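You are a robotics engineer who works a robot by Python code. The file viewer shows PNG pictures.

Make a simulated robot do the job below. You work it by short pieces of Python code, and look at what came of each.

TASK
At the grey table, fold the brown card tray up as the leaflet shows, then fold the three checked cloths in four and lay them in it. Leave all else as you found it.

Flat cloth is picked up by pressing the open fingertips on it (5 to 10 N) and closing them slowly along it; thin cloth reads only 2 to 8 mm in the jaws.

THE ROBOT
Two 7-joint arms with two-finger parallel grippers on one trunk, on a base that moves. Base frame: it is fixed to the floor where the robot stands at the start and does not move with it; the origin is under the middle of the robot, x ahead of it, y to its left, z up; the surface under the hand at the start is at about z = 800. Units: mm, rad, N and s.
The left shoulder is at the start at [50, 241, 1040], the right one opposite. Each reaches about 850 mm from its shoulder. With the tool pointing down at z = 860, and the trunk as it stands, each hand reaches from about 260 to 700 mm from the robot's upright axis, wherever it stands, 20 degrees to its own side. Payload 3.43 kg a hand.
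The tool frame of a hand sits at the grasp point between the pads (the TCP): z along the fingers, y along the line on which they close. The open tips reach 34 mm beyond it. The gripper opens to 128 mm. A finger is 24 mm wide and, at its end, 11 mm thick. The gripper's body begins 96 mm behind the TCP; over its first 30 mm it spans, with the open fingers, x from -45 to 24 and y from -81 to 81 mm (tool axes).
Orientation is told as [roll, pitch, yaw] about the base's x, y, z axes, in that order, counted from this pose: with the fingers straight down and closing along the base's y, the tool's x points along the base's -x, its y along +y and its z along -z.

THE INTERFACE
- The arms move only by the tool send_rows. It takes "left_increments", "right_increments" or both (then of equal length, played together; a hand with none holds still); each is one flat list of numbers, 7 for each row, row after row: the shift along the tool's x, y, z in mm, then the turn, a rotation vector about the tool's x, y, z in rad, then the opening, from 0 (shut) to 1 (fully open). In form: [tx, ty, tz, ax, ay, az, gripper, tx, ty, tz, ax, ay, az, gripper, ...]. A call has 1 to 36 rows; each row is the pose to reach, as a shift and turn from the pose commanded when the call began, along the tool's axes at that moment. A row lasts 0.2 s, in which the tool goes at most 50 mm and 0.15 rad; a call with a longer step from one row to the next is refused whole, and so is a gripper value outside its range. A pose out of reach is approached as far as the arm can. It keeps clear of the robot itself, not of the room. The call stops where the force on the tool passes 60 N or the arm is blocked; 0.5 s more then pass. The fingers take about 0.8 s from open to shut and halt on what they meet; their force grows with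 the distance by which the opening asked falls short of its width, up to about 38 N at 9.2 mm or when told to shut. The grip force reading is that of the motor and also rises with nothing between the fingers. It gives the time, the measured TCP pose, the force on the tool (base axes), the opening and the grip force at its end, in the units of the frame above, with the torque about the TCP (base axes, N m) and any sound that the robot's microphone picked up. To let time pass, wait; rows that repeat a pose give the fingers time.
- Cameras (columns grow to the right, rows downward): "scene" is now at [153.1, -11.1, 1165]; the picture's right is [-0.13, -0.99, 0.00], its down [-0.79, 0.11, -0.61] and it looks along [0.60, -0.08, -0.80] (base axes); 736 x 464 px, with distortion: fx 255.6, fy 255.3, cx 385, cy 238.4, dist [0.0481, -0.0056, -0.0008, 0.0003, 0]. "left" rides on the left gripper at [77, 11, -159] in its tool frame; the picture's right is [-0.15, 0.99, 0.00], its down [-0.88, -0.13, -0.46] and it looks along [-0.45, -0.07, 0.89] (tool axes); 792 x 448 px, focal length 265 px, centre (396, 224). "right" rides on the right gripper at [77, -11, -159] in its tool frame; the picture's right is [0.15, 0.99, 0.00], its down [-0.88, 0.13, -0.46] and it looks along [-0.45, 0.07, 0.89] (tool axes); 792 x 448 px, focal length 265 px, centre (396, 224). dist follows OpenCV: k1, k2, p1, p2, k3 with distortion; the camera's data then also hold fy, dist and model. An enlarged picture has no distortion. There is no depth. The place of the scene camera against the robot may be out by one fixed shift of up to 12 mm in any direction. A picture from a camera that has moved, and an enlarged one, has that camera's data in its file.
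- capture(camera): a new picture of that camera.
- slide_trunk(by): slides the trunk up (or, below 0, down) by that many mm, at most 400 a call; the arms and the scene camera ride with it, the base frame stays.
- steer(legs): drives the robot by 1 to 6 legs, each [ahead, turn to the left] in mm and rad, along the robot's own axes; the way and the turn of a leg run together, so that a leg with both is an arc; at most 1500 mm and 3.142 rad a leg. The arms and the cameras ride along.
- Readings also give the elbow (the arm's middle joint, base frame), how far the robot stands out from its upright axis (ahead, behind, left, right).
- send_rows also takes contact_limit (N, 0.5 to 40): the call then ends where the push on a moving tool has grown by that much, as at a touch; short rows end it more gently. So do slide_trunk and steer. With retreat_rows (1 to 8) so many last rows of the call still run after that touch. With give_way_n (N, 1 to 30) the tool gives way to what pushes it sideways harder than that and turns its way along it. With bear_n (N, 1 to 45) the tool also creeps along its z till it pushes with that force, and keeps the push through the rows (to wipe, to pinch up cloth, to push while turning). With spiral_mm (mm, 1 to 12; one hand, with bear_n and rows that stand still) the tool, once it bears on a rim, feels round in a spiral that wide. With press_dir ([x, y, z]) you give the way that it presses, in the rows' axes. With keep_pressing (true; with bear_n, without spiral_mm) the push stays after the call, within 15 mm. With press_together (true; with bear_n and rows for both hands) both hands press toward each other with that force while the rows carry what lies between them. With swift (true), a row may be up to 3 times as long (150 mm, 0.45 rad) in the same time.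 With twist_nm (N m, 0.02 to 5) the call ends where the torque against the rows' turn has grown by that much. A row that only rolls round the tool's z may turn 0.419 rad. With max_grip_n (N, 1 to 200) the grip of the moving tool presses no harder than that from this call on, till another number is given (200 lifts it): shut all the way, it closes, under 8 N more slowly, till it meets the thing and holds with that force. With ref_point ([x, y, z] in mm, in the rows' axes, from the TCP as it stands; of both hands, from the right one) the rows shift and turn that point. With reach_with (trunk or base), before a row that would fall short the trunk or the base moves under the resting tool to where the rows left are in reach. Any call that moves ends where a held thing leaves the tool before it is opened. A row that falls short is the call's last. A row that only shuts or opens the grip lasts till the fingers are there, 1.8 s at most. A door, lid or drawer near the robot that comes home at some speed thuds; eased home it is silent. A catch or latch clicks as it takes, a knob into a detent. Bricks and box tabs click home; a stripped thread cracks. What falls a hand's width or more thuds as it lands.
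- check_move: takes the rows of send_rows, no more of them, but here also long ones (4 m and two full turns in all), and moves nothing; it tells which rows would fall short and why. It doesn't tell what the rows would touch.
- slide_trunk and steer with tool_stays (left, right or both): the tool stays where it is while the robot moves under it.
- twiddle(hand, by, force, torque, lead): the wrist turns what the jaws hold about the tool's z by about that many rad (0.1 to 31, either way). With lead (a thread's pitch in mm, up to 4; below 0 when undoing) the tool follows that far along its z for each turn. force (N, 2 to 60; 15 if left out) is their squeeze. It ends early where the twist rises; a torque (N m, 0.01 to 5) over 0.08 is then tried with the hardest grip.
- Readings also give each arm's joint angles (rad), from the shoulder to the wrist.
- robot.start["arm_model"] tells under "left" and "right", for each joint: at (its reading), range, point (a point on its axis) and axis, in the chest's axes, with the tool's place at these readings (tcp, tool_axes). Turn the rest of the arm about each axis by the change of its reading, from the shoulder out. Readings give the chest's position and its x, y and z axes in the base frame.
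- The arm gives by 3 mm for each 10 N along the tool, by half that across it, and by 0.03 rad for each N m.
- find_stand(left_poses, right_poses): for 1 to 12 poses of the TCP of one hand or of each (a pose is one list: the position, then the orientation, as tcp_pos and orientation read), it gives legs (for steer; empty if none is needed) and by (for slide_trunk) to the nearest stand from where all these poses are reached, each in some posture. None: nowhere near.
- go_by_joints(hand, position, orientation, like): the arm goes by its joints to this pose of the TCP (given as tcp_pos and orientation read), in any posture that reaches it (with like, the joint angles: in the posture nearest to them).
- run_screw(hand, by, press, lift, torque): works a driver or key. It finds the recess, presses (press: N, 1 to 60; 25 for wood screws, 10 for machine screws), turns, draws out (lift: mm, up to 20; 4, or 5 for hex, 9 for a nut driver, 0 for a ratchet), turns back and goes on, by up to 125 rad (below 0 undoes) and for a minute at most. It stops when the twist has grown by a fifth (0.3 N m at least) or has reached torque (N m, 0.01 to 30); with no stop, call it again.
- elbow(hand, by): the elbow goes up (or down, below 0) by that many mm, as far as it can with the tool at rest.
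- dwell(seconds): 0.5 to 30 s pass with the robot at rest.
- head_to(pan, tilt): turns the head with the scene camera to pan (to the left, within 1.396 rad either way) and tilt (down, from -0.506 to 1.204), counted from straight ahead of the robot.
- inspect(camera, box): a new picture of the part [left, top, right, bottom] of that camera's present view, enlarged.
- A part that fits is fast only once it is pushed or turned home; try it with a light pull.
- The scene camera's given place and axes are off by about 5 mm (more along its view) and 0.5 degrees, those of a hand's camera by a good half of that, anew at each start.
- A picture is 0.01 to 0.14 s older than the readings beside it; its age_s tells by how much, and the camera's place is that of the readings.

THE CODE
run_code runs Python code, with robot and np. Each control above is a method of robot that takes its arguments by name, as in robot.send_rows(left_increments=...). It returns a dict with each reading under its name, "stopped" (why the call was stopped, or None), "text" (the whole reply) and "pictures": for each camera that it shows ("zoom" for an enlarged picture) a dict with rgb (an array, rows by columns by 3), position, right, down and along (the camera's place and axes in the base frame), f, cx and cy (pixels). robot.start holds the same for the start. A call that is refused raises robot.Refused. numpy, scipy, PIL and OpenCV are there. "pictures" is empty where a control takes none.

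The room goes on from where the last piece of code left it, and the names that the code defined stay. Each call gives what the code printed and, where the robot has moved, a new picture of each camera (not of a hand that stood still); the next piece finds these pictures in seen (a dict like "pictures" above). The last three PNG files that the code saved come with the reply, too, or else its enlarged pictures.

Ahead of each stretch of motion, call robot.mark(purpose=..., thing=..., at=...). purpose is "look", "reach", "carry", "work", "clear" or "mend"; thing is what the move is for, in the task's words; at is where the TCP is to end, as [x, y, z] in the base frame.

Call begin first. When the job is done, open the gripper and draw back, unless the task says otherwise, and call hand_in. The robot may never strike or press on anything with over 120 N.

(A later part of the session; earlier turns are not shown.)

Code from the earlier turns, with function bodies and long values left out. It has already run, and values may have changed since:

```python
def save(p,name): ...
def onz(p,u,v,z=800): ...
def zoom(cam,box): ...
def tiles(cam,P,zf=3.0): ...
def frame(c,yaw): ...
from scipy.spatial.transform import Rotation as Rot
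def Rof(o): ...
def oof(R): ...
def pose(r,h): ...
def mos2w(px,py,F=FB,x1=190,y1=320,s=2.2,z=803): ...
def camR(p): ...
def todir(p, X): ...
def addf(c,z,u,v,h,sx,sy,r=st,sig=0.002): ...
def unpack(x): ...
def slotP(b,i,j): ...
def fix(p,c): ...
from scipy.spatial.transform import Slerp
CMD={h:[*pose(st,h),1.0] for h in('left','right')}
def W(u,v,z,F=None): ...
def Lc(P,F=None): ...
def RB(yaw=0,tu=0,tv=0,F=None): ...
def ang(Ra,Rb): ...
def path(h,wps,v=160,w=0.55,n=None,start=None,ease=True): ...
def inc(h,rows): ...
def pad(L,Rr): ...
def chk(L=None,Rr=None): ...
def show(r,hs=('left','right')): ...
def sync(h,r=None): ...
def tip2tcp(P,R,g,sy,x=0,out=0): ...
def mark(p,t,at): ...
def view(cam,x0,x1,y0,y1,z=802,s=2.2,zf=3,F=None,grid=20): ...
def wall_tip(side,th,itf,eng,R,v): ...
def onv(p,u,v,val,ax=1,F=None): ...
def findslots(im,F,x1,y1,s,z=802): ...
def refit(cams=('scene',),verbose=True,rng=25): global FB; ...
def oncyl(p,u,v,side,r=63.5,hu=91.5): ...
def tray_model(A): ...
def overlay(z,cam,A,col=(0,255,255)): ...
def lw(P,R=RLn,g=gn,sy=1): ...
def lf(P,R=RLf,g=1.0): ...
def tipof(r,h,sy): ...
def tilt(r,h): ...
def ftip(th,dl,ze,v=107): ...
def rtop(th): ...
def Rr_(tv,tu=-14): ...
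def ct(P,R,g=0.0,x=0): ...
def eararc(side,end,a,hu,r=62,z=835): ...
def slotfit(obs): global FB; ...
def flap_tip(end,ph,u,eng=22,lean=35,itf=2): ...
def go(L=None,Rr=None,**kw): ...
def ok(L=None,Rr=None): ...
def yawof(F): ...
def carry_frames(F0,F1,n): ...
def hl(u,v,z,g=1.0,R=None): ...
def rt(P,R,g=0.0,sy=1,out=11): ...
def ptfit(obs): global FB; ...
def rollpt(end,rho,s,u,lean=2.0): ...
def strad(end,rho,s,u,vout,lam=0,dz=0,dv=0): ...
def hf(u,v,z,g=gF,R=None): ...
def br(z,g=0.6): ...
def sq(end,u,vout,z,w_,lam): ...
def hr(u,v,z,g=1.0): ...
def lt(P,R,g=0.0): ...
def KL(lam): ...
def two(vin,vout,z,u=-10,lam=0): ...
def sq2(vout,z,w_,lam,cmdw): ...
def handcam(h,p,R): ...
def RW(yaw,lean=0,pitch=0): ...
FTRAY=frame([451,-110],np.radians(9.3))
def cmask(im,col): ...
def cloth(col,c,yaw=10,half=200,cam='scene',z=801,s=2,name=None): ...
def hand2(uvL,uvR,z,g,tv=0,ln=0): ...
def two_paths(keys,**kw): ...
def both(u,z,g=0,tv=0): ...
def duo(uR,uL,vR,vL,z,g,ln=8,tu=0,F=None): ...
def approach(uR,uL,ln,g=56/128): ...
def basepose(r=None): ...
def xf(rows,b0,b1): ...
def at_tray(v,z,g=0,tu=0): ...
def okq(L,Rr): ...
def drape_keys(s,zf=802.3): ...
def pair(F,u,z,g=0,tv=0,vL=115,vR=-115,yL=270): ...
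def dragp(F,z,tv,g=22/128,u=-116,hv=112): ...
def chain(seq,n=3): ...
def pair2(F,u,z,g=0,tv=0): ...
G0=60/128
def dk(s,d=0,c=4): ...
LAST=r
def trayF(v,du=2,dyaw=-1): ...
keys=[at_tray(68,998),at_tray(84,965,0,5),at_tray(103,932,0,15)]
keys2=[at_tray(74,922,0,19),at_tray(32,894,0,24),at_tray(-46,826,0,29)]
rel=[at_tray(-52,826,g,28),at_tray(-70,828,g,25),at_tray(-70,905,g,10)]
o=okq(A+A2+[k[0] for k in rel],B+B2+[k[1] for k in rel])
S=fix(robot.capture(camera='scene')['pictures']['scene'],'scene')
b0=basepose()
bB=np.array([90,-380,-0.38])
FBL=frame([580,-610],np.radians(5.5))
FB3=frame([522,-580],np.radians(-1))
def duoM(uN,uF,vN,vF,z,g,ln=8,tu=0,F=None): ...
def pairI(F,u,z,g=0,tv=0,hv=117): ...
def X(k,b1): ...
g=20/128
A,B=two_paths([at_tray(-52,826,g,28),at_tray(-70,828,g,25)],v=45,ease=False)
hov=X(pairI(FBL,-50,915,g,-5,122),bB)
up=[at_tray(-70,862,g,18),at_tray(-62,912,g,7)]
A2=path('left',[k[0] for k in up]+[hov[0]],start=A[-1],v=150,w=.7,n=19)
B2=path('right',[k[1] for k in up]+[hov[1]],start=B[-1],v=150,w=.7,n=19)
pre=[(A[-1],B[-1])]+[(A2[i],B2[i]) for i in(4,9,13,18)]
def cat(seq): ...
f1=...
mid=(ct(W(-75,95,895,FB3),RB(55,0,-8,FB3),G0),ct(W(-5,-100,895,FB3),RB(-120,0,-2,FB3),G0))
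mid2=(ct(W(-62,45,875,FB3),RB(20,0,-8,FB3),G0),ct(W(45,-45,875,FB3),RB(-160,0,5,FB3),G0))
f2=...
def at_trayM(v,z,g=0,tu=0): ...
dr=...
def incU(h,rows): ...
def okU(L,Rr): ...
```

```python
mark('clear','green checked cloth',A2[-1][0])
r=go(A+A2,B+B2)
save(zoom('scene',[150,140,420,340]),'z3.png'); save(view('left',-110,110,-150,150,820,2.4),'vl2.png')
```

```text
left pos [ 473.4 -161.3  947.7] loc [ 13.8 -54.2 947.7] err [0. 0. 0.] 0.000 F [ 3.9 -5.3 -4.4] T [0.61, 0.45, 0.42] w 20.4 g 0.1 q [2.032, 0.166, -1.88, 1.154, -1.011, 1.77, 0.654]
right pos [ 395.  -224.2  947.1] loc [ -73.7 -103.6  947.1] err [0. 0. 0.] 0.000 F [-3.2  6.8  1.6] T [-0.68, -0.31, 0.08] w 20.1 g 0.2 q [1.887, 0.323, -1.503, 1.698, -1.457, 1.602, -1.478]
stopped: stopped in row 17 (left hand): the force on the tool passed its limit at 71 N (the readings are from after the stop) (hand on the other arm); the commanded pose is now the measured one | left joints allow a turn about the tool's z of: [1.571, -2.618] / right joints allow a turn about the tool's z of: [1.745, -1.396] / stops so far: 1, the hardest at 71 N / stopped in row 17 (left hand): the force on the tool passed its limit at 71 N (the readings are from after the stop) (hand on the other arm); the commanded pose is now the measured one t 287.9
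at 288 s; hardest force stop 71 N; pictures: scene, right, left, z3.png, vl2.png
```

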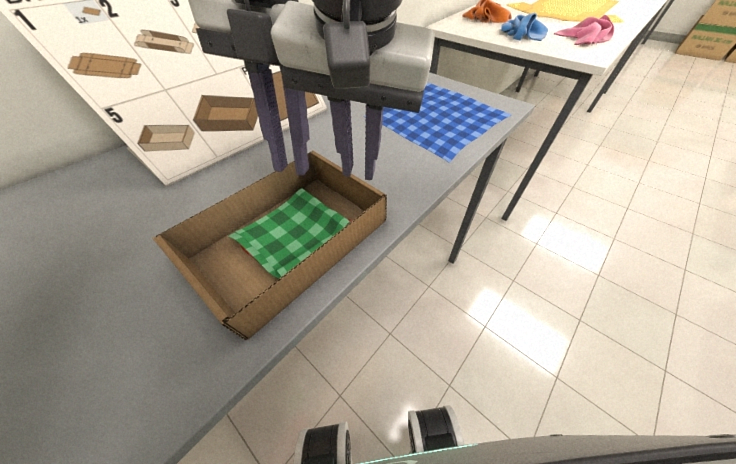

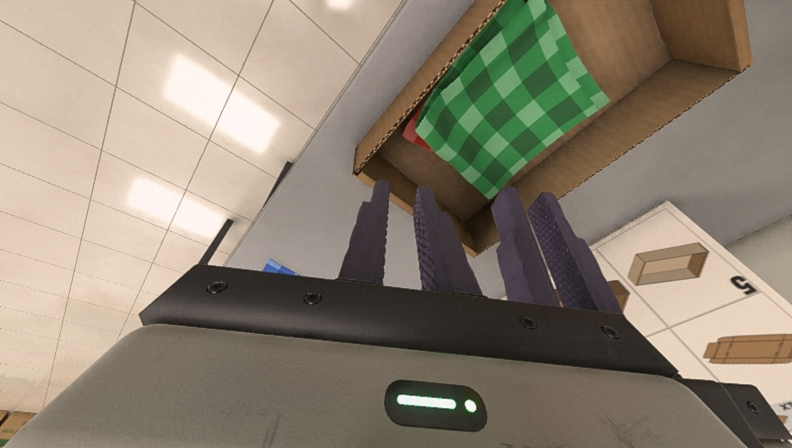

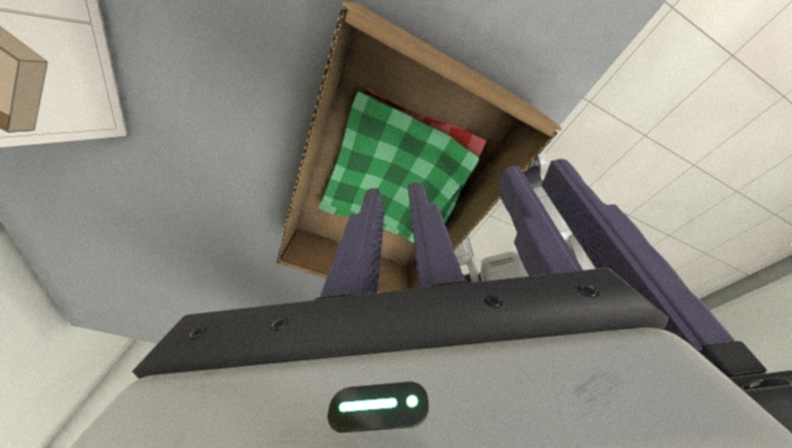

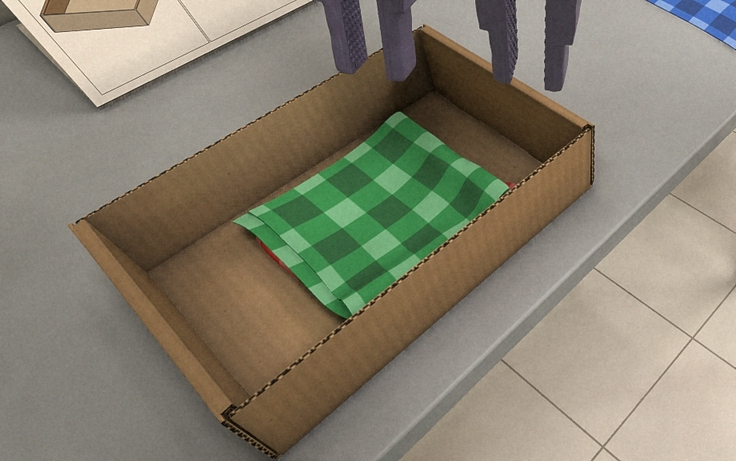

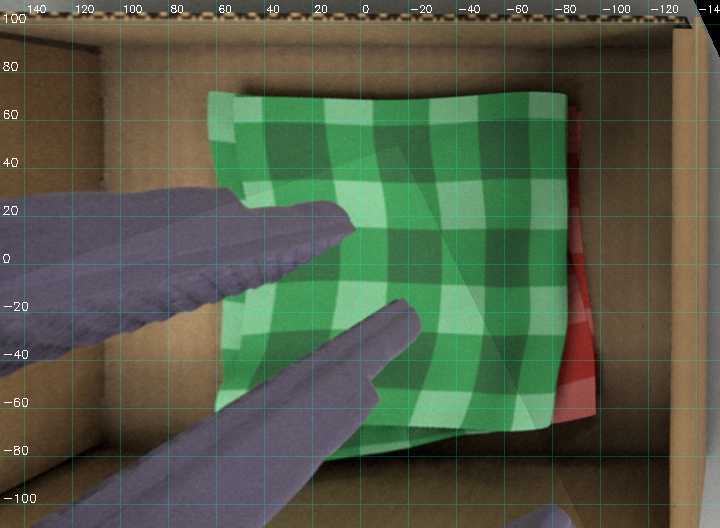

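```python
from scipy.spatial import cKDTree
def boxpts(lo,hi,st=9):
    ax=[np.linspace(a,b,max(2,int(np.ceil((b-a)/st))+1)) for a,b in zip(lo,hi)]
    G=np.stack(np.meshgrid(*ax,indexing='ij'),-1).reshape(-1,3)
    return G[((np.abs(G-lo)<1e-6)|(np.abs(G-hi)<1e-6)).any(1)]
def handpts(h):
    sy=11 if h=='left' else -11
    th=np.linspace(0,2*np.pi,28,endpoint=False)
    cyl=np.array([[50*np.cos(t),50*np.sin(t),z] for t in th for z in np.arange(-290,-155,10)])
    return np.concatenate([boxpts([-26,-81,-160],[26,81,-96]),boxpts([-47,-28,-165],[-20,28,-100]),boxpts([-12,-55,-96],[12,55,34]),cyl,boxpts([52,sy-28,-200],[106,sy+28,-145]),boxpts([20,sy-16,-215],[70,sy+16,-175])])
HP={h:handpts(h) for h in('left','right')}
def gap(a,b):
    PA=HP['left']@a[1].T+a[0];PB=HP['right']@b[1].T+b[0]
    return cKDTree(PA).query(PB)[0].min()
def gaps(A,B): return np.array([gap(a,b) for a,b in zip(A,B)]).round()
print('now',gap(CMD['left'],CMD['right'])); print('last path',gaps(A+A2,B+B2))
pl,Rl=pose(LAST,'left');pr,Rr_=pose(LAST,'right')
n_=Rl[:,0].copy();n_[2]=0;n_/=np.linalg.norm(n_); l_=np.array([-n_[1],n_[0],0]); print(n_,l_,(pl-pr)@n_,(pl-pr)@l_)
w1=((pl+12*n_+4*l_,Rl,g),(pr-16*n_-14*l_,Rr_,g)); w2=((pl+4*n_+10*l_,Rl,g),(pr-14*n_-125*l_,Rr_,g))
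hov=X(pairI(FBL,-50,915,g,-5,128),bB)
A3=path('left',[w1[0],w2[0]],n=7);B3=path('right',[w1[1],w2[1]],n=7)
A4=path('left',[hov[0]],start=A3[-1],n=11,w=.7);B4=path('right',[hov[1]],start=B3[-1],n=11,w=.7)
print(len(A3),len(B3),len(A4),len(B4)); print(gaps(A3+A4,B3+B4)); print(w2[0][0],w2[1][0],hov[0][0],hov[1][0])
```

```text
now 1.5257085896485414
last path [31. 31. 31. 31. 31. 31. 31. 28. 22. 13. 13.  4.  1.  1.  2.  2.  1.  2. 18.  5. 23. 32.]
[ 0.681 -0.732  0.   ] [0.732 0.681 0.   ] 7.337423202257953 100.24536009587158
7 7 11 11
[ 1.  9. 33. 40. 51. 69. 77. 75. 71. 60. 47. 57. 39. 46. 30. 23. 39. 44.]
[ 483.447 -157.418  947.7  ] [ 293.936 -299.081  947.1  ] [ 421.139 -150.01   948.871] [ 398.638 -405.019  948.871]
at 288 s; pictures: none, as the robot has not moved
```

```python
def sl(R0_,R1_,s): return Slerp([0,1],Rot.from_matrix([R0_,R1_]))(s).as_matrix()
rng=np.random.default_rng(1); best=None
w1=((pl+8*n_+2*l_,Rl,g),(pr-12*n_-12*l_,Rr_,g))
for it in range(260):
    q=rng.uniform([-20,-10,-30,-130,0,0],[25,50,25,-40,.5,.5]) if (best is None or it<120) else best[1]+rng.normal(0,1,6)*[5,6,5,8,.05,.05]
    q[4:]=np.clip(q[4:],0,1)
    w2=((pl+q[0]*n_+q[1]*l_,sl(Rl,hov[0][1],q[4]),g),(pr+q[2]*n_+q[3]*l_,sl(Rr_,hov[1][1],q[5]),g))
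    Ln=sum(np.linalg.norm(w2[i][0]-w1[i][0])+np.linalg.norm(hov[i][0]-w2[i][0]) for i in(0,1))
    if best and Ln>best[0]: continue
    ts=[.33,.66,1]
    A=[w1[0]]+[(w1[0][0]+(w2[0][0]-w1[0][0])*s,sl(Rl,w2[0][1],s),g) for s in ts]+[(w2[0][0]+(hov[0][0]-w2[0][0])*s,sl(w2[0][1],hov[0][1],s),g) for s in np.arange(1,9)/8]
    B=[w1[1]]+[(w1[1][0]+(w2[1][0]-w1[1][0])*s,sl(Rr_,w2[1][1],s),g) for s in ts]+[(w2[1][0]+(hov[1][0]-w2[1][0])*s,sl(w2[1][1],hov[1][1],s),g) for s in np.arange(1,9)/8]
    G=gaps(A,B)
    if G[1]>=20 and G[2:].min()>=28: best=(Ln,q,A,B,G)
print(best[0],best[1].round(2),best[4])
```

```text
Traceback (most recent call last):
  File "code124", line 15, in <module>
    print(best[0],best[1].round(2),best[4])
          ~~~~^^^
TypeError: 'NoneType' object is not subscriptable
at 288 s; pictures: none, as the robot has not moved
```

```python
hov=X(pairI(FBL,-50,915,g,-5,138),bB)
w1=((pl+10*n_+4*l_,Rl,g),(pr-14*n_-14*l_,Rr_,g))
for dl,dr_ in[(10,-125),(25,-105),(20,-95),(30,-80)]:
    w2=((pl+2*n_+dl*l_,Rl,g),(pr-8*n_+dr_*l_,Rr_,g))
    A3=path('left',[w1[0],w2[0]],n=6);B3=path('right',[w1[1],w2[1]],n=6)
    A4=path('left',[hov[0]],start=A3[-1],n=11,w=.7);B4=path('right',[hov[1]],start=B3[-1],n=11,w=.7)
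    print(dl,dr_,len(A3),len(B3),len(A4),len(B4),gaps(A3+A4,B3+B4),okq(A3+A4,B3+B4))
```

```text
10 -125 6 6 11 11 [ 2. 16. 33. 42. 65. 76. 76. 72. 61. 52. 66. 46. 61. 35. 41. 59. 64.] True
25 -105 6 6 11 11 [ 1. 13. 31. 38. 60. 71. 71. 67. 58. 49. 63. 44. 60. 34. 40. 59. 64.] True
20 -95 6 6 11 11 [ 1. 11. 29. 30. 47. 56. 56. 54. 46. 39. 56. 37. 57. 31. 39. 58. 64.] True
30 -80 6 6 11 11 [ 1.  9. 28. 27. 42. 51. 51. 50. 42. 35. 53. 35. 56. 30. 39. 58. 64.] True
at 288 s; pictures: scene
```

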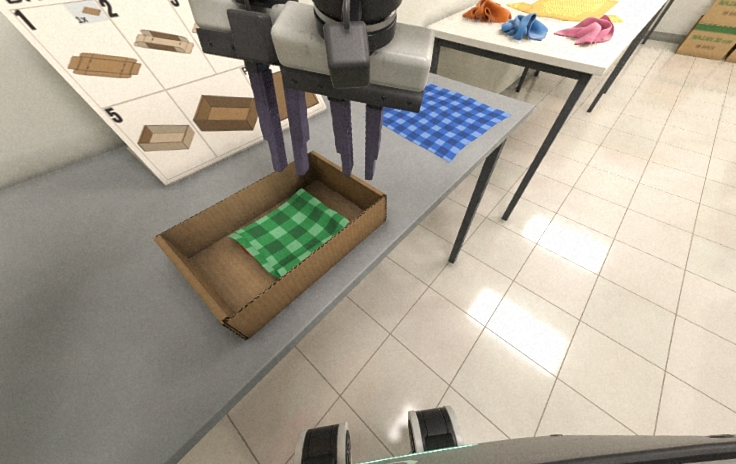

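```python
w2=((pl+2*n_+25*l_,Rl,g),(pr-8*n_-95*l_,Rr_,g))
mark('mend','hands that touched each other',hov[0][0])
r=go([w1[0]],[w1[1]],contact_limit=15)
if not r['stopped']:
    A3=path('left',[w2[0]],n=4);B3=path('right',[w2[1]],n=4)
    A4=path('left',[hov[0]],start=A3[-1],n=11,w=.7);B4=path('right',[hov[1]],start=B3[-1],n=11,w=.7)
    G=gaps(A3+A4,B3+B4); print(G)
    if G.min()>=22 and ok(A3+A4,B3+B4):
        mark('reach','blue checked cloth',pairI(FBL,0,803)[0][0]); r=go(A3+A4,B3+B4)
        save(zoom('scene',[150,140,420,340]),'z3.png'); cb=cloth('blue',[580,-610],5.5,200,name='vs.png')
```

```text
left pos [ 480.8 -167.8  947.8] loc [ 20.1 -61.9 947.8] err [-2.3 -1.9  0.1] 0.053 F [-0.3  1.8 -3.8] T [-0.21, -0.08, -0.1] w 20.4 g 0.1 q [2.037, 0.166, -1.88, 1.157, -1.044, 1.747, 0.62]
right pos [ 374.9 -226.9  946.2] loc [ -94.  -103.1  946.2] err [-0.3 -3.4 -0.9] 0.048 F [ 1.5 -0.5  1.4] T [0.1, 0.42, -0.08] w 20.1 g 0.0 q [1.878, 0.372, -1.482, 1.751, -1.415, 1.614, -1.454]
stopped: None | left joints allow a turn about the tool's z of: [3.665, -2.618] / right joints allow a turn about the tool's z of: [4.538, -1.571] / stops so far: 1, the hardest at 71 N t 289.1
[16. 16. 46. 61. 61. 59. 50. 42. 58. 39. 58. 32. 40. 58. 64.]
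at 289 s; pictures: scene, right, left
```

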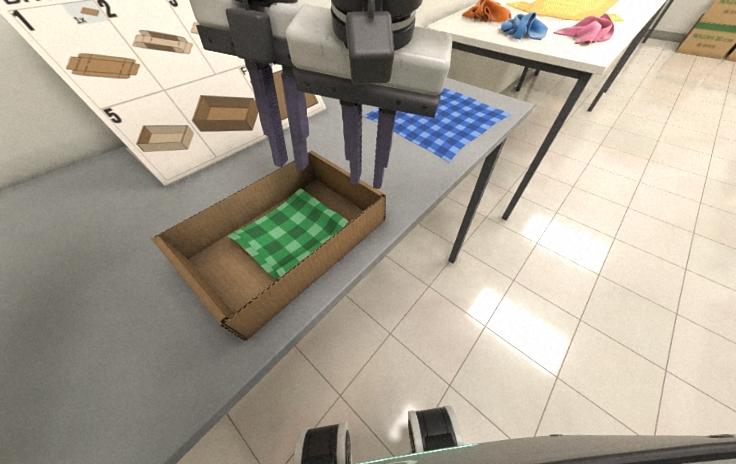

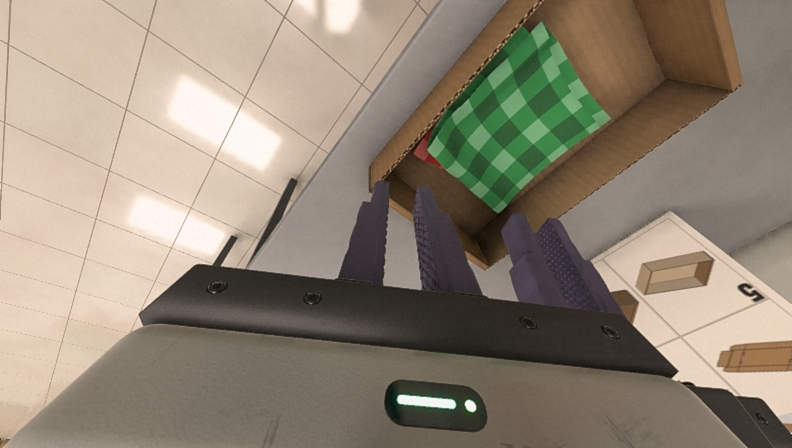

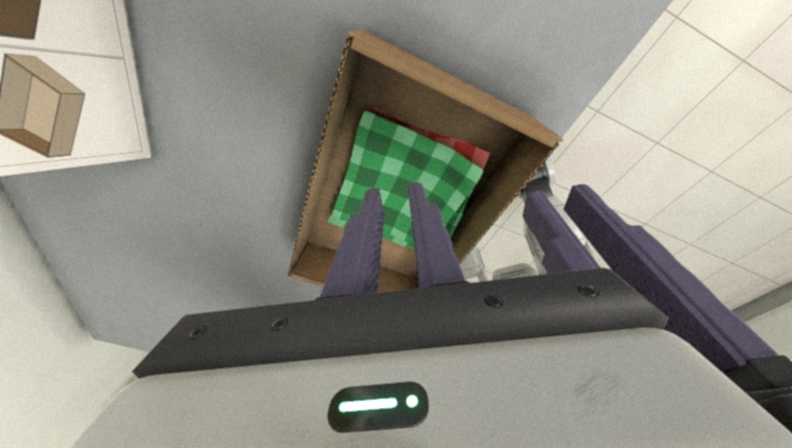

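```python
sync('left');sync('right'); print(gap(CMD['left'],CMD['right']))
pl2,Rl2,_=CMD['left'];pr2,Rr2,_=CMD['right']
wa=((pl2+3*n_+8*l_,Rl2,g),(pr2-4*n_-25*l_,Rr2,g))
w2=((pl+6*n_+25*l_,Rl2,g),(pr-10*n_-98*l_,Rr2,g))
A3=path('left',[wa[0],w2[0]],n=5);B3=path('right',[wa[1],w2[1]],n=5)
A4=path('left',[hov[0]],start=A3[-1],n=11,w=.7);B4=path('right',[hov[1]],start=B3[-1],n=11,w=.7)
G=gaps(A3+A4,B3+B4); print(G,len(A3),len(B3),len(A4),len(B4))
if G[1:].min()>=18 and ok(A3+A4,B3+B4):
    mark('reach','blue checked cloth',pairI(FBL,0,803)[0][0]); r=go(A3+A4,B3+B4)
    save(zoom('scene',[150,140,420,340]),'z3.png'); cb=cloth('blue',[580,-610],5.5,200,name='vs.png')
```

```text
5.58529624952753
[ 8. 12. 27. 54. 64. 63. 60. 51. 46. 57. 41. 62. 32. 41. 59. 64.] 5 5 11 11
at 289 s; pictures: none, as the robot has not moved
```

```python
a,b=CMD['left'],CMD['right']
PA=HP['left']@a[1].T+a[0];PB=HP['right']@b[1].T+b[0]
d,i=cKDTree(PA).query(PB); j=d.argmin(); print(d[j],HP['left'][i[j]],HP['right'][j],(PA[i[j]]-PB[j])@n_,(PA[i[j]]-PB[j])@l_)
wa=((pl2+8*n_+10*l_,Rl2,g),(pr2-10*n_-25*l_,Rr2,g))
w2=((pl2+2*n_+22*l_,Rl2,g),(pr2-2*n_-85*l_,Rr2,g))
A3=path('left',[wa[0],w2[0]],n=5);B3=path('right',[wa[1],w2[1]],n=5)
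A4=path('left',[hov[0]],start=A3[-1],n=11,w=.7);B4=path('right',[hov[1]],start=B3[-1],n=11,w=.7)
G=gaps(A3+A4,B3+B4); print(G,len(A3),len(B3),len(A4),len(B4),ok(A3+A4,B3+B4))
```

```text
5.58529624952753 [ -26.   81. -104.] [-26.  36. -96.] 3.585769243657194 3.971409133425693
[11. 22. 33. 56. 66. 65. 62. 53. 45. 60. 41. 60. 33. 41. 59. 64.] 5 5 11 11 True
at 289 s; pictures: scene
```

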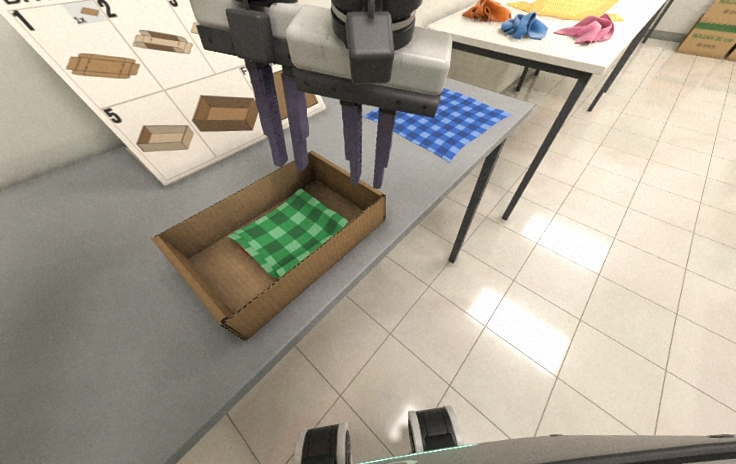

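```python
mark('reach','blue checked cloth',pairI(FBL,0,803)[0][0]); r=go(A3+A4,B3+B4)
save(zoom('scene',[150,140,420,340]),'z3.png'); save(view('left',-110,110,-150,150,820,2.4),'vl2.png'); cb=cloth('blue',[580,-610],5.5,200,name='vs.png')
```

```text
left pos [ 421.7 -140.4  949.8] loc [-33.8 -25.3 949.8] err [-0.3 -0.4  0.9] 0.005 F [-0.8  0.2 -2.4] T [0.15, -0.16, -0.11] w 20.4 g 0.0 q [2.093, 0.389, -1.738, 1.705, -1.176, 1.567, 0.182]
right pos [ 397.9 -415.2  949.4] loc [-101.7 -292.6  949.4] err [ 0.1 -0.2  0.5] 0.006 F [-0.9 -0.2  0.3] T [-0.07, 0.02, 0.03] w 20.1 g 0.1 q [1.848, 0.515, -1.548, 1.272, -1.41, 1.71, -1.265]
stopped: None | left joints allow a turn about the tool's z of: [3.142, -3.316] / right joints allow a turn about the tool's z of: [4.363, -1.745] / stops so far: 1, the hardest at 71 N t 292.7
blue {'nl': array([ 420., -476.]), 'nr': array([ 451., -755.]), 'fr': array([ 731., -729.]), 'fl': array([ 701., -450.]), 'c': array([ 581., -590.]), 'area': 62779}
at 293 s; pictures: scene, right, left, z3.png, vl2.png, vs.png
```

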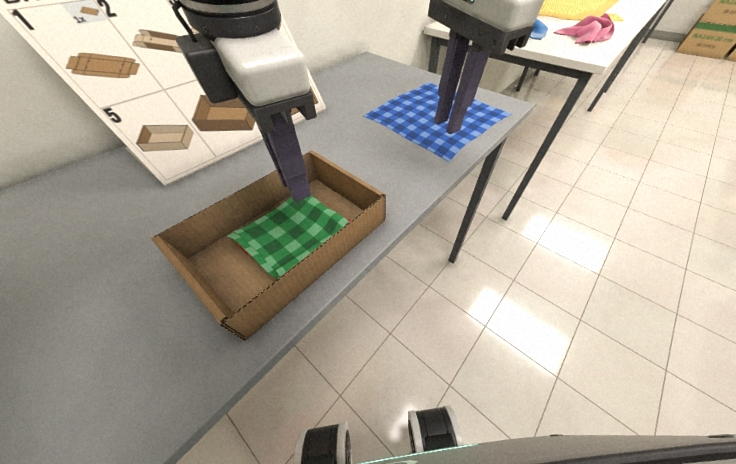

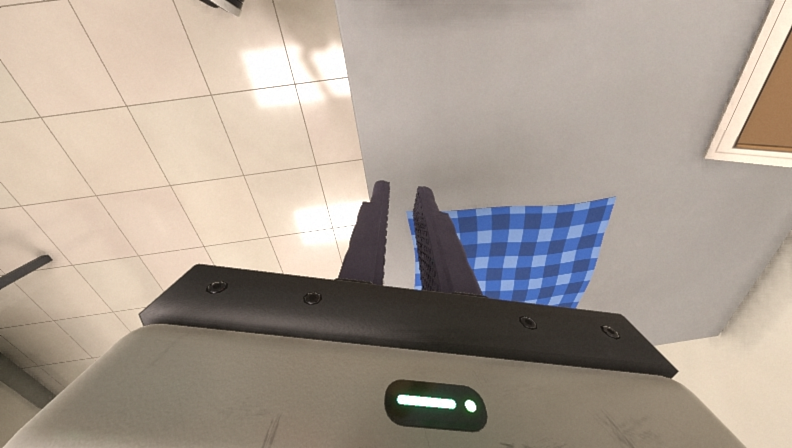

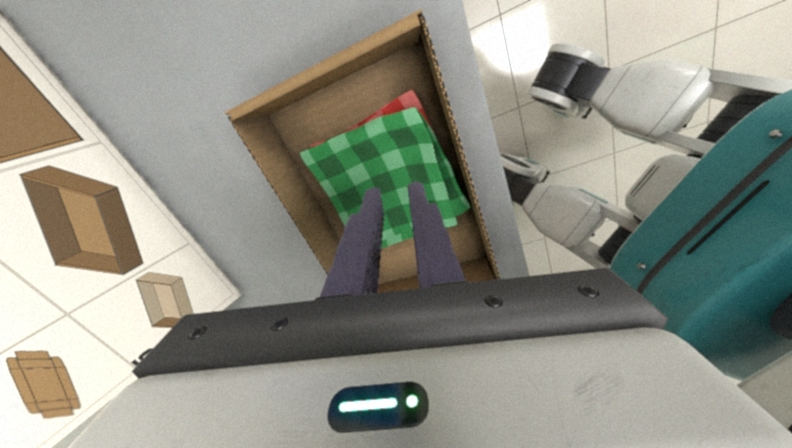

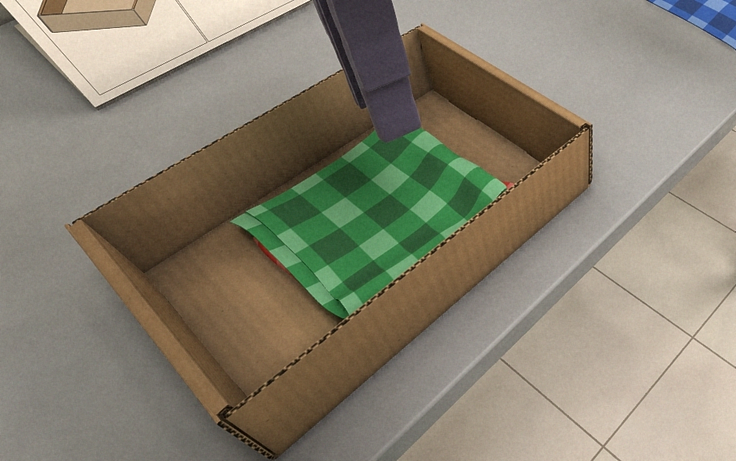

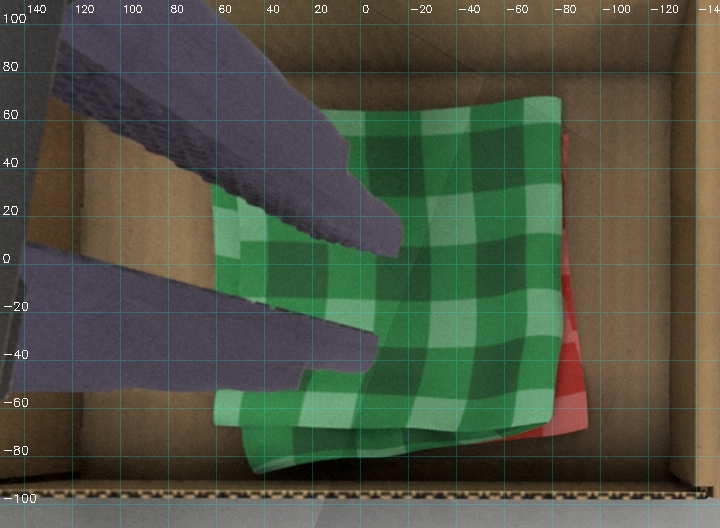

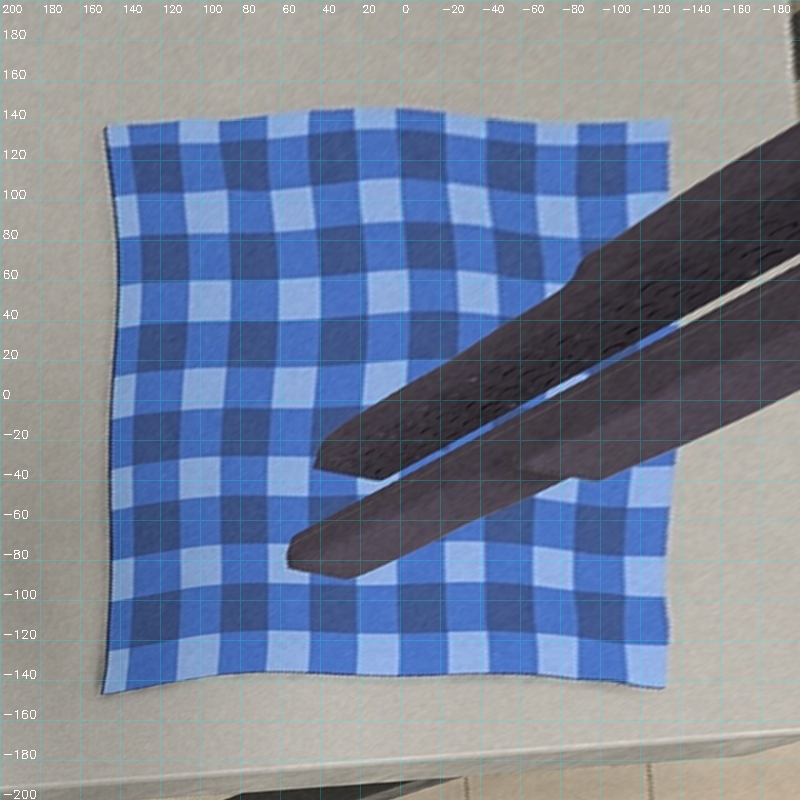

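```python
b0=basepose(); d=bB[:2]-b0[:2]; a=np.arctan2(d[1],d[0])
legs=[[0,float(a-b0[2])],[float(np.hypot(*d)),0],[0,float(bB[2]-a)]]; print(legs)
r=robot.steer(legs=legs); LAST=r; sync('left');sync('right'); print(basepose(),r['stopped'])
FB=FBL; show(r)
save(view('scene',-200,200,-200,200,801,2),'vs.png');save(view('left',-200,200,-200,200,801,2),'vl.png'); save(view('right',-200,200,-200,200,801,2),'vr.png')
```

```text
[[0, -0.8461991364311566], [418.9915989611248, 0], [0, 1.0301991364311567]]
[  74.6   -379.6     -0.403] None
left pos [ 499.  -485.1  949.1] loc [-68.7 132.1 949.1] err [0. 0. 0.] 0.000 F [-1.7  1.4 -2.2] T [-0.39, -0.5, -0.17] w 20.4 g 0.0 q [2.089, 0.393, -1.735, 1.709, -1.178, 1.566, 0.175]
right pos [ 519.6 -760.1  949.3] loc [ -74.5 -143.6  949.3] err [0. 0. 0.] 0.000 F [1.  0.2 1.3] T [-0.09, 0.31, 0.02] w 20.1 g 0.2 q [1.847, 0.515, -1.546, 1.272, -1.41, 1.71, -1.274]
stopped: None | stops so far: 1, the hardest at 71 N t 300.1
at 300 s; pictures: scene, right, left, vs.png, vl.png, vr.png
```

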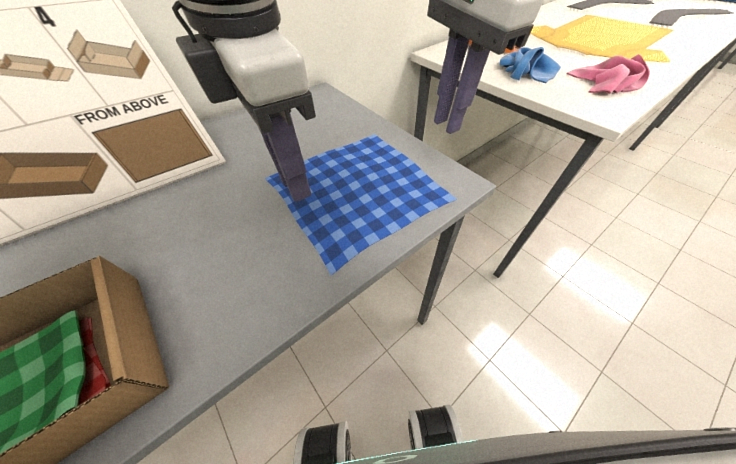

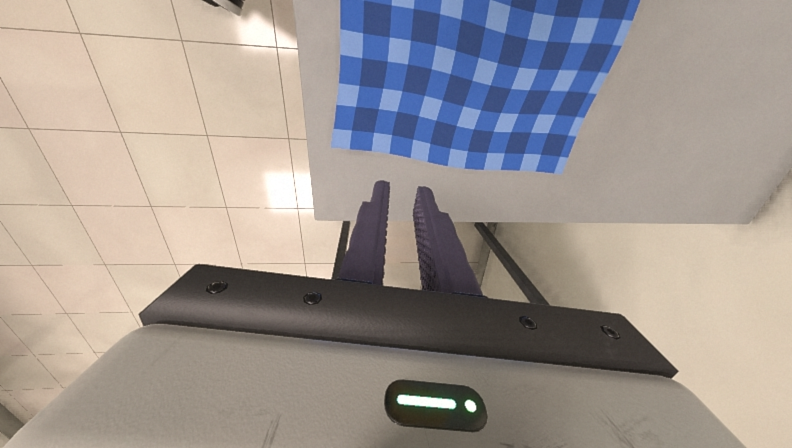

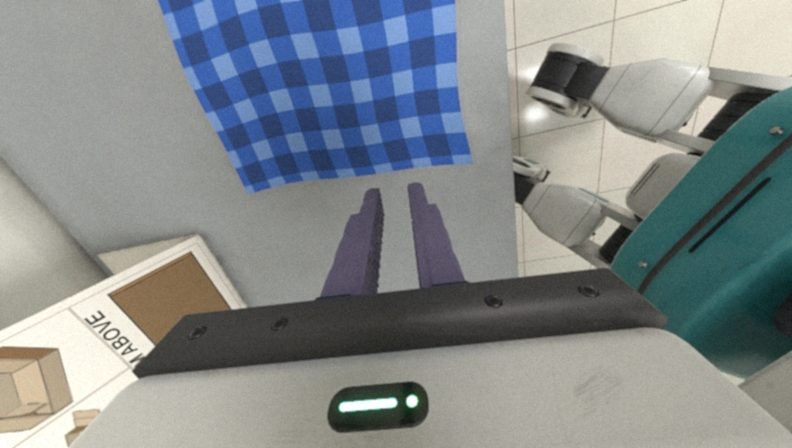

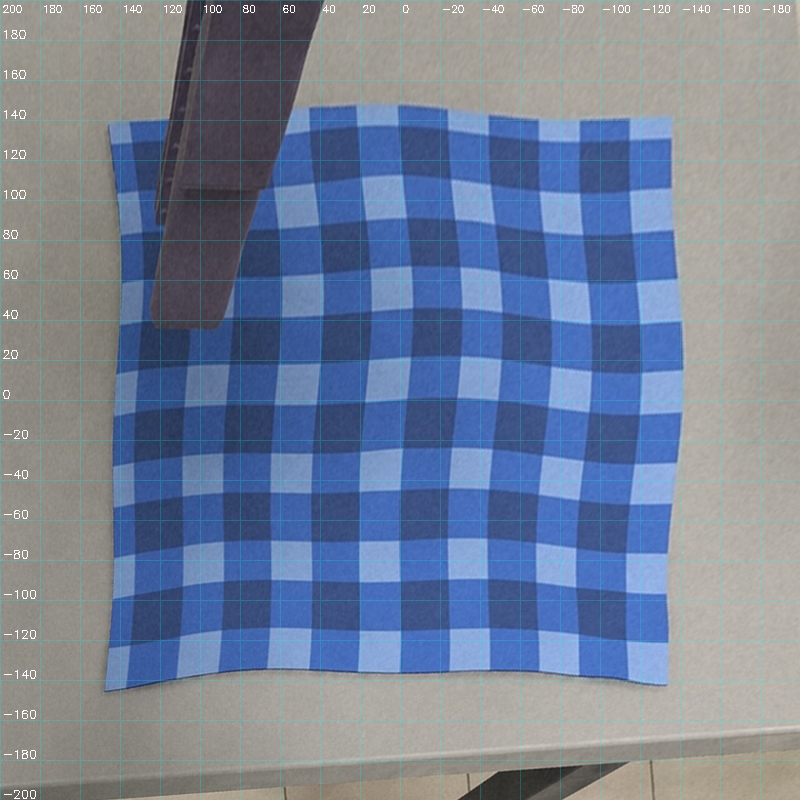

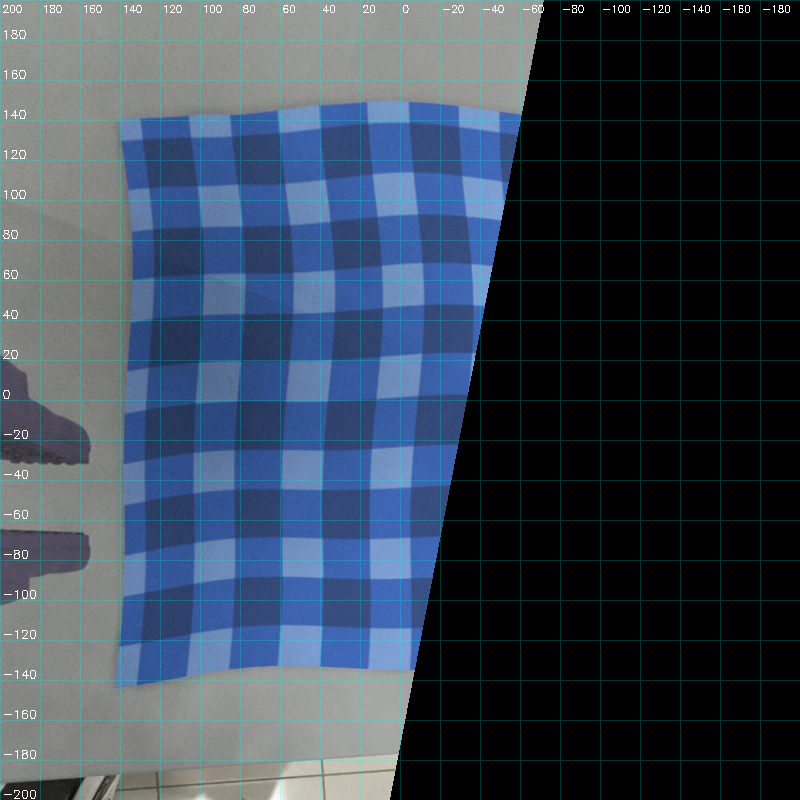

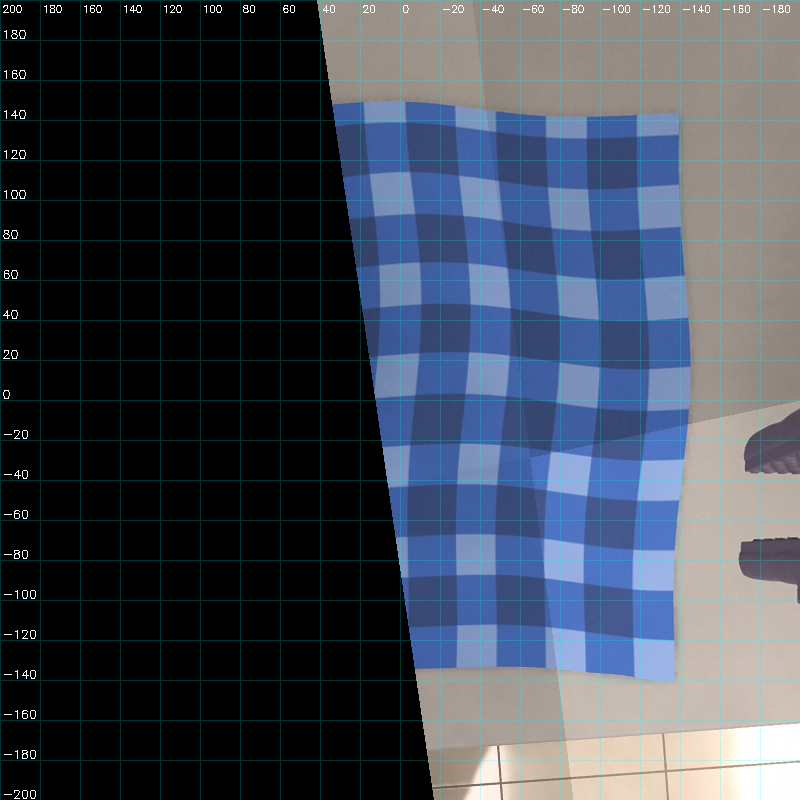

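```python
b0=basepose(); G0=58/128; g=18/128
PL=np.array([0.5,116.]);PR=np.array([2,-122.])
def pair3(F,u,z,g=0,tv=0): return ct(W(PL[0]+u,PL[1],z,F),RB(90,0,tv,F),g),ct(W(PR[0]+u,PR[1],z,F),RB(-90,0,tv,F),g)
for c,yw in[([532,-578],1),([528,-565],-1),([535,-590],0)]:
    FB3=frame(c,np.radians(yw))
    f1=[pair3(FBL,0,803,G0),pair3(FBL,0,895),pair3(FB3,90,931,0,-8),pair3(FB3,52,911,0,-16),pair3(FB3,5,862,0,-26),pair3(FB3,-40,814,0,-35),pair3(FB3,-72,815.5,g,-31),pair3(FB3,-76,845,g,-22)]
    mid=(ct(W(-85,105,895,FB3),RB(55,0,-8,FB3),G0),ct(W(-5,-110,895,FB3),RB(-125,0,-2,FB3),G0))
    mid2=(ct(W(-80,50,875,FB3),RB(15,0,-8,FB3),G0),ct(W(45,-50,875,FB3),RB(-165,0,5,FB3),G0))
    f2=[mid,mid2,duoM(-55,33,0,0,804,G0,8,0,FB3),duoM(-55,33,0,0,935,0,8,0,FB3),duoM(-44,43,0,0,1003,0,8,0,frame([497,-535],np.radians(-24)))]
    print(c,yw,okU(*cat(f1+f2)),gaps(*chain(f1+f2,3)))
for ht in(.85,.9,.95,1.0,1.05):
    bT=np.array([b0[0],b0[1],ht])
    print(ht,okU(*cat([f1[0]]+f2+[X(k,bT) for k in dr])))
```

```text
[532, -578] 1 left hand would fall short: row 12, 13 (row 12: the arm would meet the other arm; short by 122.0 mm and 0.0 rad; another posture of the arm reaches th [51. 39. 26. 26. 26. 26. 26. 26. 26. 26. 26. 26. 26. 26. 26. 26. 26. 26. 26. 26. 26. 26. 26. 26. 23. 53. 80. 45. 23. 58. 52. 39. 32. 32. 32. 32. 30. 30. 31.]
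[528, -565] -1 left hand would fall short: row 12 (row 12: the arm would meet the other arm; short by 48.0 mm and 0.0 rad; another posture of the arm reaches the las | right hand would fall short: row 12 (row 12: the arm would meet the other arm; short by 34.0 mm and 0.0 rad; another posture of the arm reaches the la [51. 39. 26. 26. 26. 26. 26. 26. 26. 26. 26. 26. 26. 26. 26. 26. 26. 26. 26. 26. 26. 26. 26. 26. 23. 53. 80. 45. 23. 58. 52. 39. 32. 32. 32. 32. 30. 30. 31.]
[535, -590] 0 left hand would fall short: row 11, 12, 13 (row 11: the arm would meet the other arm; short by 6.0 mm and 0.017 rad; another posture of the arm reache [51. 39. 26. 26. 26. 26. 26. 26. 26. 26. 26. 26. 26. 26. 26. 26. 26. 26. 26. 26. 26. 26. 26. 26. 23. 53. 80. 45. 23. 58. 52. 39. 32. 32. 32. 32. 30. 30. 31.]
0.85 left hand would fall short: row 4, 5 (row 4: the arm would meet the other arm; short by 4.0 mm and 0.017 rad; another posture of the arm reaches the l | right hand would fall short: row 5, 11, 12 (row 5: the arm would meet the other arm; short by 121.0 mm and 0.0 rad; another posture of the arm reaches
0.9 left hand would fall short: row 4, 5 (row 4: the arm would meet the other arm; short by 4.0 mm and 0.017 rad; another posture of the arm reaches the l | right hand would fall short: row 5 (row 5: the arm would meet the other arm; short by 121.0 mm and 0.0 rad; another posture of the arm reaches the las
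0.95 left hand would fall short: row 4, 5 (row 4: the arm would meet the other arm; short by 4.0 mm and 0.017 rad; another posture of the arm reaches the l | right hand would fall short: row 5 (row 5: the arm would meet the other arm; short by 121.0 mm and 0.0 rad; another posture of the arm reaches the las
1.0 left hand would fall short: row 4, 5, 7 (row 4: the arm would meet the other arm; short by 4.0 mm and 0.017 rad; another posture of the arm reaches th | right hand would fall short: row 5 (row 5: the arm would meet the other arm; short by 121.0 mm and 0.0 rad; another posture of the arm reaches the las
1.05 left hand would fall short: row 4, 5, 7, 8, 9 (row 4: the arm would meet the other arm; short by 4.0 mm and 0.017 rad; another posture of the arm reac | right hand would fall short: row 5 (row 5: the arm would meet the other arm; short by 121.0 mm and 0.0 rad; another posture of the arm reaches the las
at 300 s; pictures: scene
```

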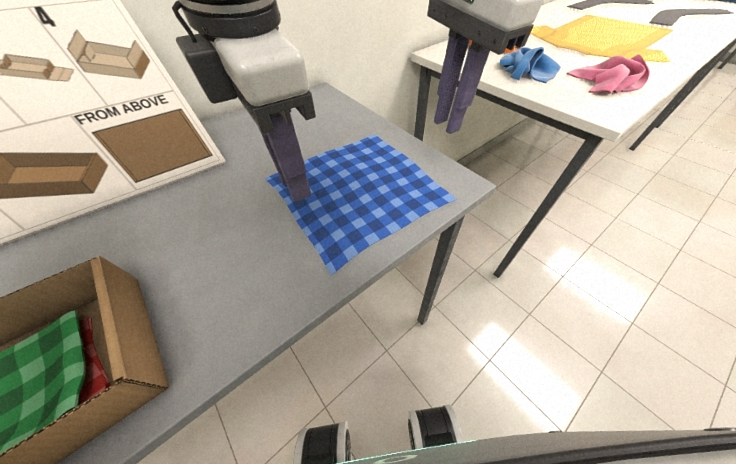

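```python
def seqs(FB3):
    f1=[pair3(FBL,0,803,G0),pair3(FBL,0,895),pair3(FBL,0,931,0,-4),pair3(FB3,90,931,0,-8),pair3(FB3,52,911,0,-16),pair3(FB3,5,862,0,-26),pair3(FB3,-40,814,0,-35),pair3(FB3,-72,815.5,g,-31),pair3(FB3,-76,845,g,-22)]
    mid=(ct(W(-85,105,895,FB3),RB(55,0,-8,FB3),G0),ct(W(-5,-110,895,FB3),RB(-125,0,-2,FB3),G0))
    mid2=(ct(W(-80,50,875,FB3),RB(15,0,-8,FB3),G0),ct(W(45,-50,875,FB3),RB(-165,0,5,FB3),G0))
    f2=[mid,mid2,duoM(-55,33,0,0,804,G0,8,0,FB3),duoM(-55,33,0,0,935,0,8,0,FB3),duoM(-44,43,0,0,1003,0,8,0,frame(FB3[0][:2]+[-15,5],np.radians(-22)))]
    return f1,f2
for c,yw in[([525,-540],0),([520,-520],0),([520,-520],3),([515,-500],2),([525,-500],4),([525,-520],-2)]:
    FB3=frame(c,np.radians(yw)); f1,f2=seqs(FB3)
    P=W(-88,-142,0,FB3); print(c,yw,'edge margin',round(P[0]-(293-.172*P[1])),okU(*cat(f1+f2)))
FB3=frame([520,-520],0); f1,f2=seqs(FB3)
for ht in(.85,.9,.95,1.0,1.05):
    bT=np.array([b0[0],b0[1],ht])
    print(ht,okU(*cat([f1[0]]+f2+[X(k,bT) for k in dr])))
```

```text
[525, -540] 0 edge margin 27 right hand would fall short: row 13 (row 13: the arm would meet the other arm; short by 27.0 mm and 0.0 rad; the last pose is in reach with the trunk 
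[520, -520] 0 edge margin 25 right hand would fall short: row 14 (row 14: the arm would meet the robot's body; short by 12.0 mm and 0.07 rad; the last pose is in reach with the tr
[520, -520] 3 edge margin 32 right hand would fall short: row 13, 14 (row 13: the arm would meet the other arm; short by 30.0 mm and 0.0 rad; the last pose is in reach with the tr
[515, -500] 2 edge margin 28 left hand would fall short: row 14 (row 14: the arm would meet the other arm; short by 33.0 mm and 0.192 rad; another posture of the arm reaches the l | right hand would fall short: row 13, 14 (row 13: the arm would meet the robot's body; short by 10.0 mm and 0.0 rad; the last pose is in reach with the
[525, -500] 4 edge margin 43 left hand would fall short: row 13 (row 13: the arm would meet the other arm; short by 55.0 mm and 0.0 rad; another posture of the arm reaches the las | right hand would fall short: row 13 (row 13: the arm would meet the robot's body; short by 55.0 mm and 0.0 rad; the last pose is in reach with the tru
[525, -520] -2 edge margin 26 left hand would fall short: row 14 (row 14: the arm would meet the other arm; short by 52.0 mm and 0.244 rad; another posture of the arm reaches the l | right hand would fall short: row 13, 14 (row 13: the arm would meet the robot's body; short by 4.0 mm and 0.0 rad; the last pose is in reach with the 
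0.85 right hand would fall short: row 6, 11, 12 (row 6: the arm would meet the robot's body; short by 10.0 mm and 0.052 rad; another posture of the arm rea
0.9 right hand would fall short: row 6 (row 6: the arm would meet the robot's body; short by 10.0 mm and 0.052 rad; another posture of the arm reaches the
0.95 right hand would fall short: row 6 (row 6: the arm would meet the robot's body; short by 10.0 mm and 0.052 rad; another posture of the arm reaches the
1.0 left hand would fall short: row 7 (row 7: the arm would meet the robot's body; short by 12.0 mm and 0.052 rad; another posture of the arm reaches the  | right hand would fall short: row 6 (row 6: the arm would meet the robot's body; short by 10.0 mm and 0.052 rad; another posture of the arm reaches the
1.05 left hand would fall short: row 7, 8, 9 (row 7: the arm would meet the robot's body; short by 30.0 mm and 0.105 rad; another posture of the arm reache | right hand would fall short: row 6 (row 6: the arm would meet the robot's body; short by 10.0 mm and 0.052 rad; another posture of the arm reaches the
at 300 s; pictures: scene
```

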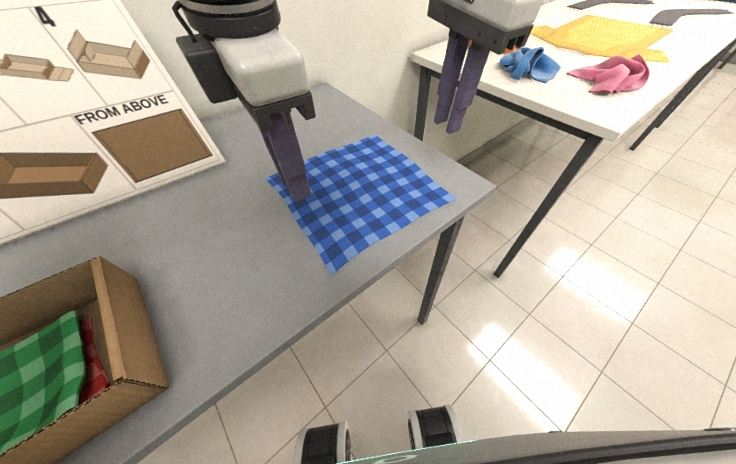

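```python
def seq2(F,ln,b1=None):
    mid=(ct(W(-85,105,895,F),RB(55,0,-8,F),G0),ct(W(-5,-110,895,F),RB(-125,0,-2,F),G0))
    mid2=(ct(W(-80,50,875,F),RB(15,0,-8,F),G0),ct(W(45,-50,875,F),RB(-165,0,5,F),G0))
    y=np.degrees(yawof(F))
    f2=[mid,mid2,duoM(-55,33,0,0,804,G0,ln,0,F),duoM(-55,33,0,0,870,0,ln,0,F),duoM(-55,33,0,0,935,0,ln,0,frame(F[0][:2]+[-4,0],np.radians(y-5))),duoM(-44,43,0,0,1003,0,ln,0,frame(F[0][:2]+[-30,-5],np.radians(y-22)))]
    return [X(k,b1) for k in f2] if b1 is not None else f2
for c,yw in[([522,-545],-2),([525,-560],-2),([528,-575],-2),([520,-530],-2)]:
    FB3=frame(c,np.radians(yw)); f1,_=seqs(FB3); P=W(-88,-142,0,FB3)
    for ln,hd in[(8,None),(10,None),(8,-.3),(10,-.3),(8,-.2)]:
        o=okU(*cat(f1+seq2(FB3,ln,None if hd is None else np.r_[b0[:2],hd])))
        print(c,yw,round(P[0]-(293-.172*P[1])),ln,hd,o if o is True else o[:95])
```

```text
[522, -545] -2 18 8 None True
[522, -545] -2 18 10 None True
[522, -545] -2 18 8 -0.3 True
[522, -545] -2 18 10 -0.3 True
[522, -545] -2 18 8 -0.2 True
[525, -560] -2 19 8 None True
[525, -560] -2 19 10 None True
[525, -560] -2 19 8 -0.3 True
[525, -560] -2 19 10 -0.3 True
[525, -560] -2 19 8 -0.2 True
[528, -575] -2 19 8 None True
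[528, -575] -2 19 10 None True
[528, -575] -2 19 8 -0.3 True
[528, -575] -2 19 10 -0.3 True
[528, -575] -2 19 8 -0.2 True
[520, -530] -2 19 8 None True
[520, -530] -2 19 10 None True
[520, -530] -2 19 8 -0.3 True
[520, -530] -2 19 10 -0.3 True
[520, -530] -2 19 8 -0.2 True
at 300 s; pictures: scene
```

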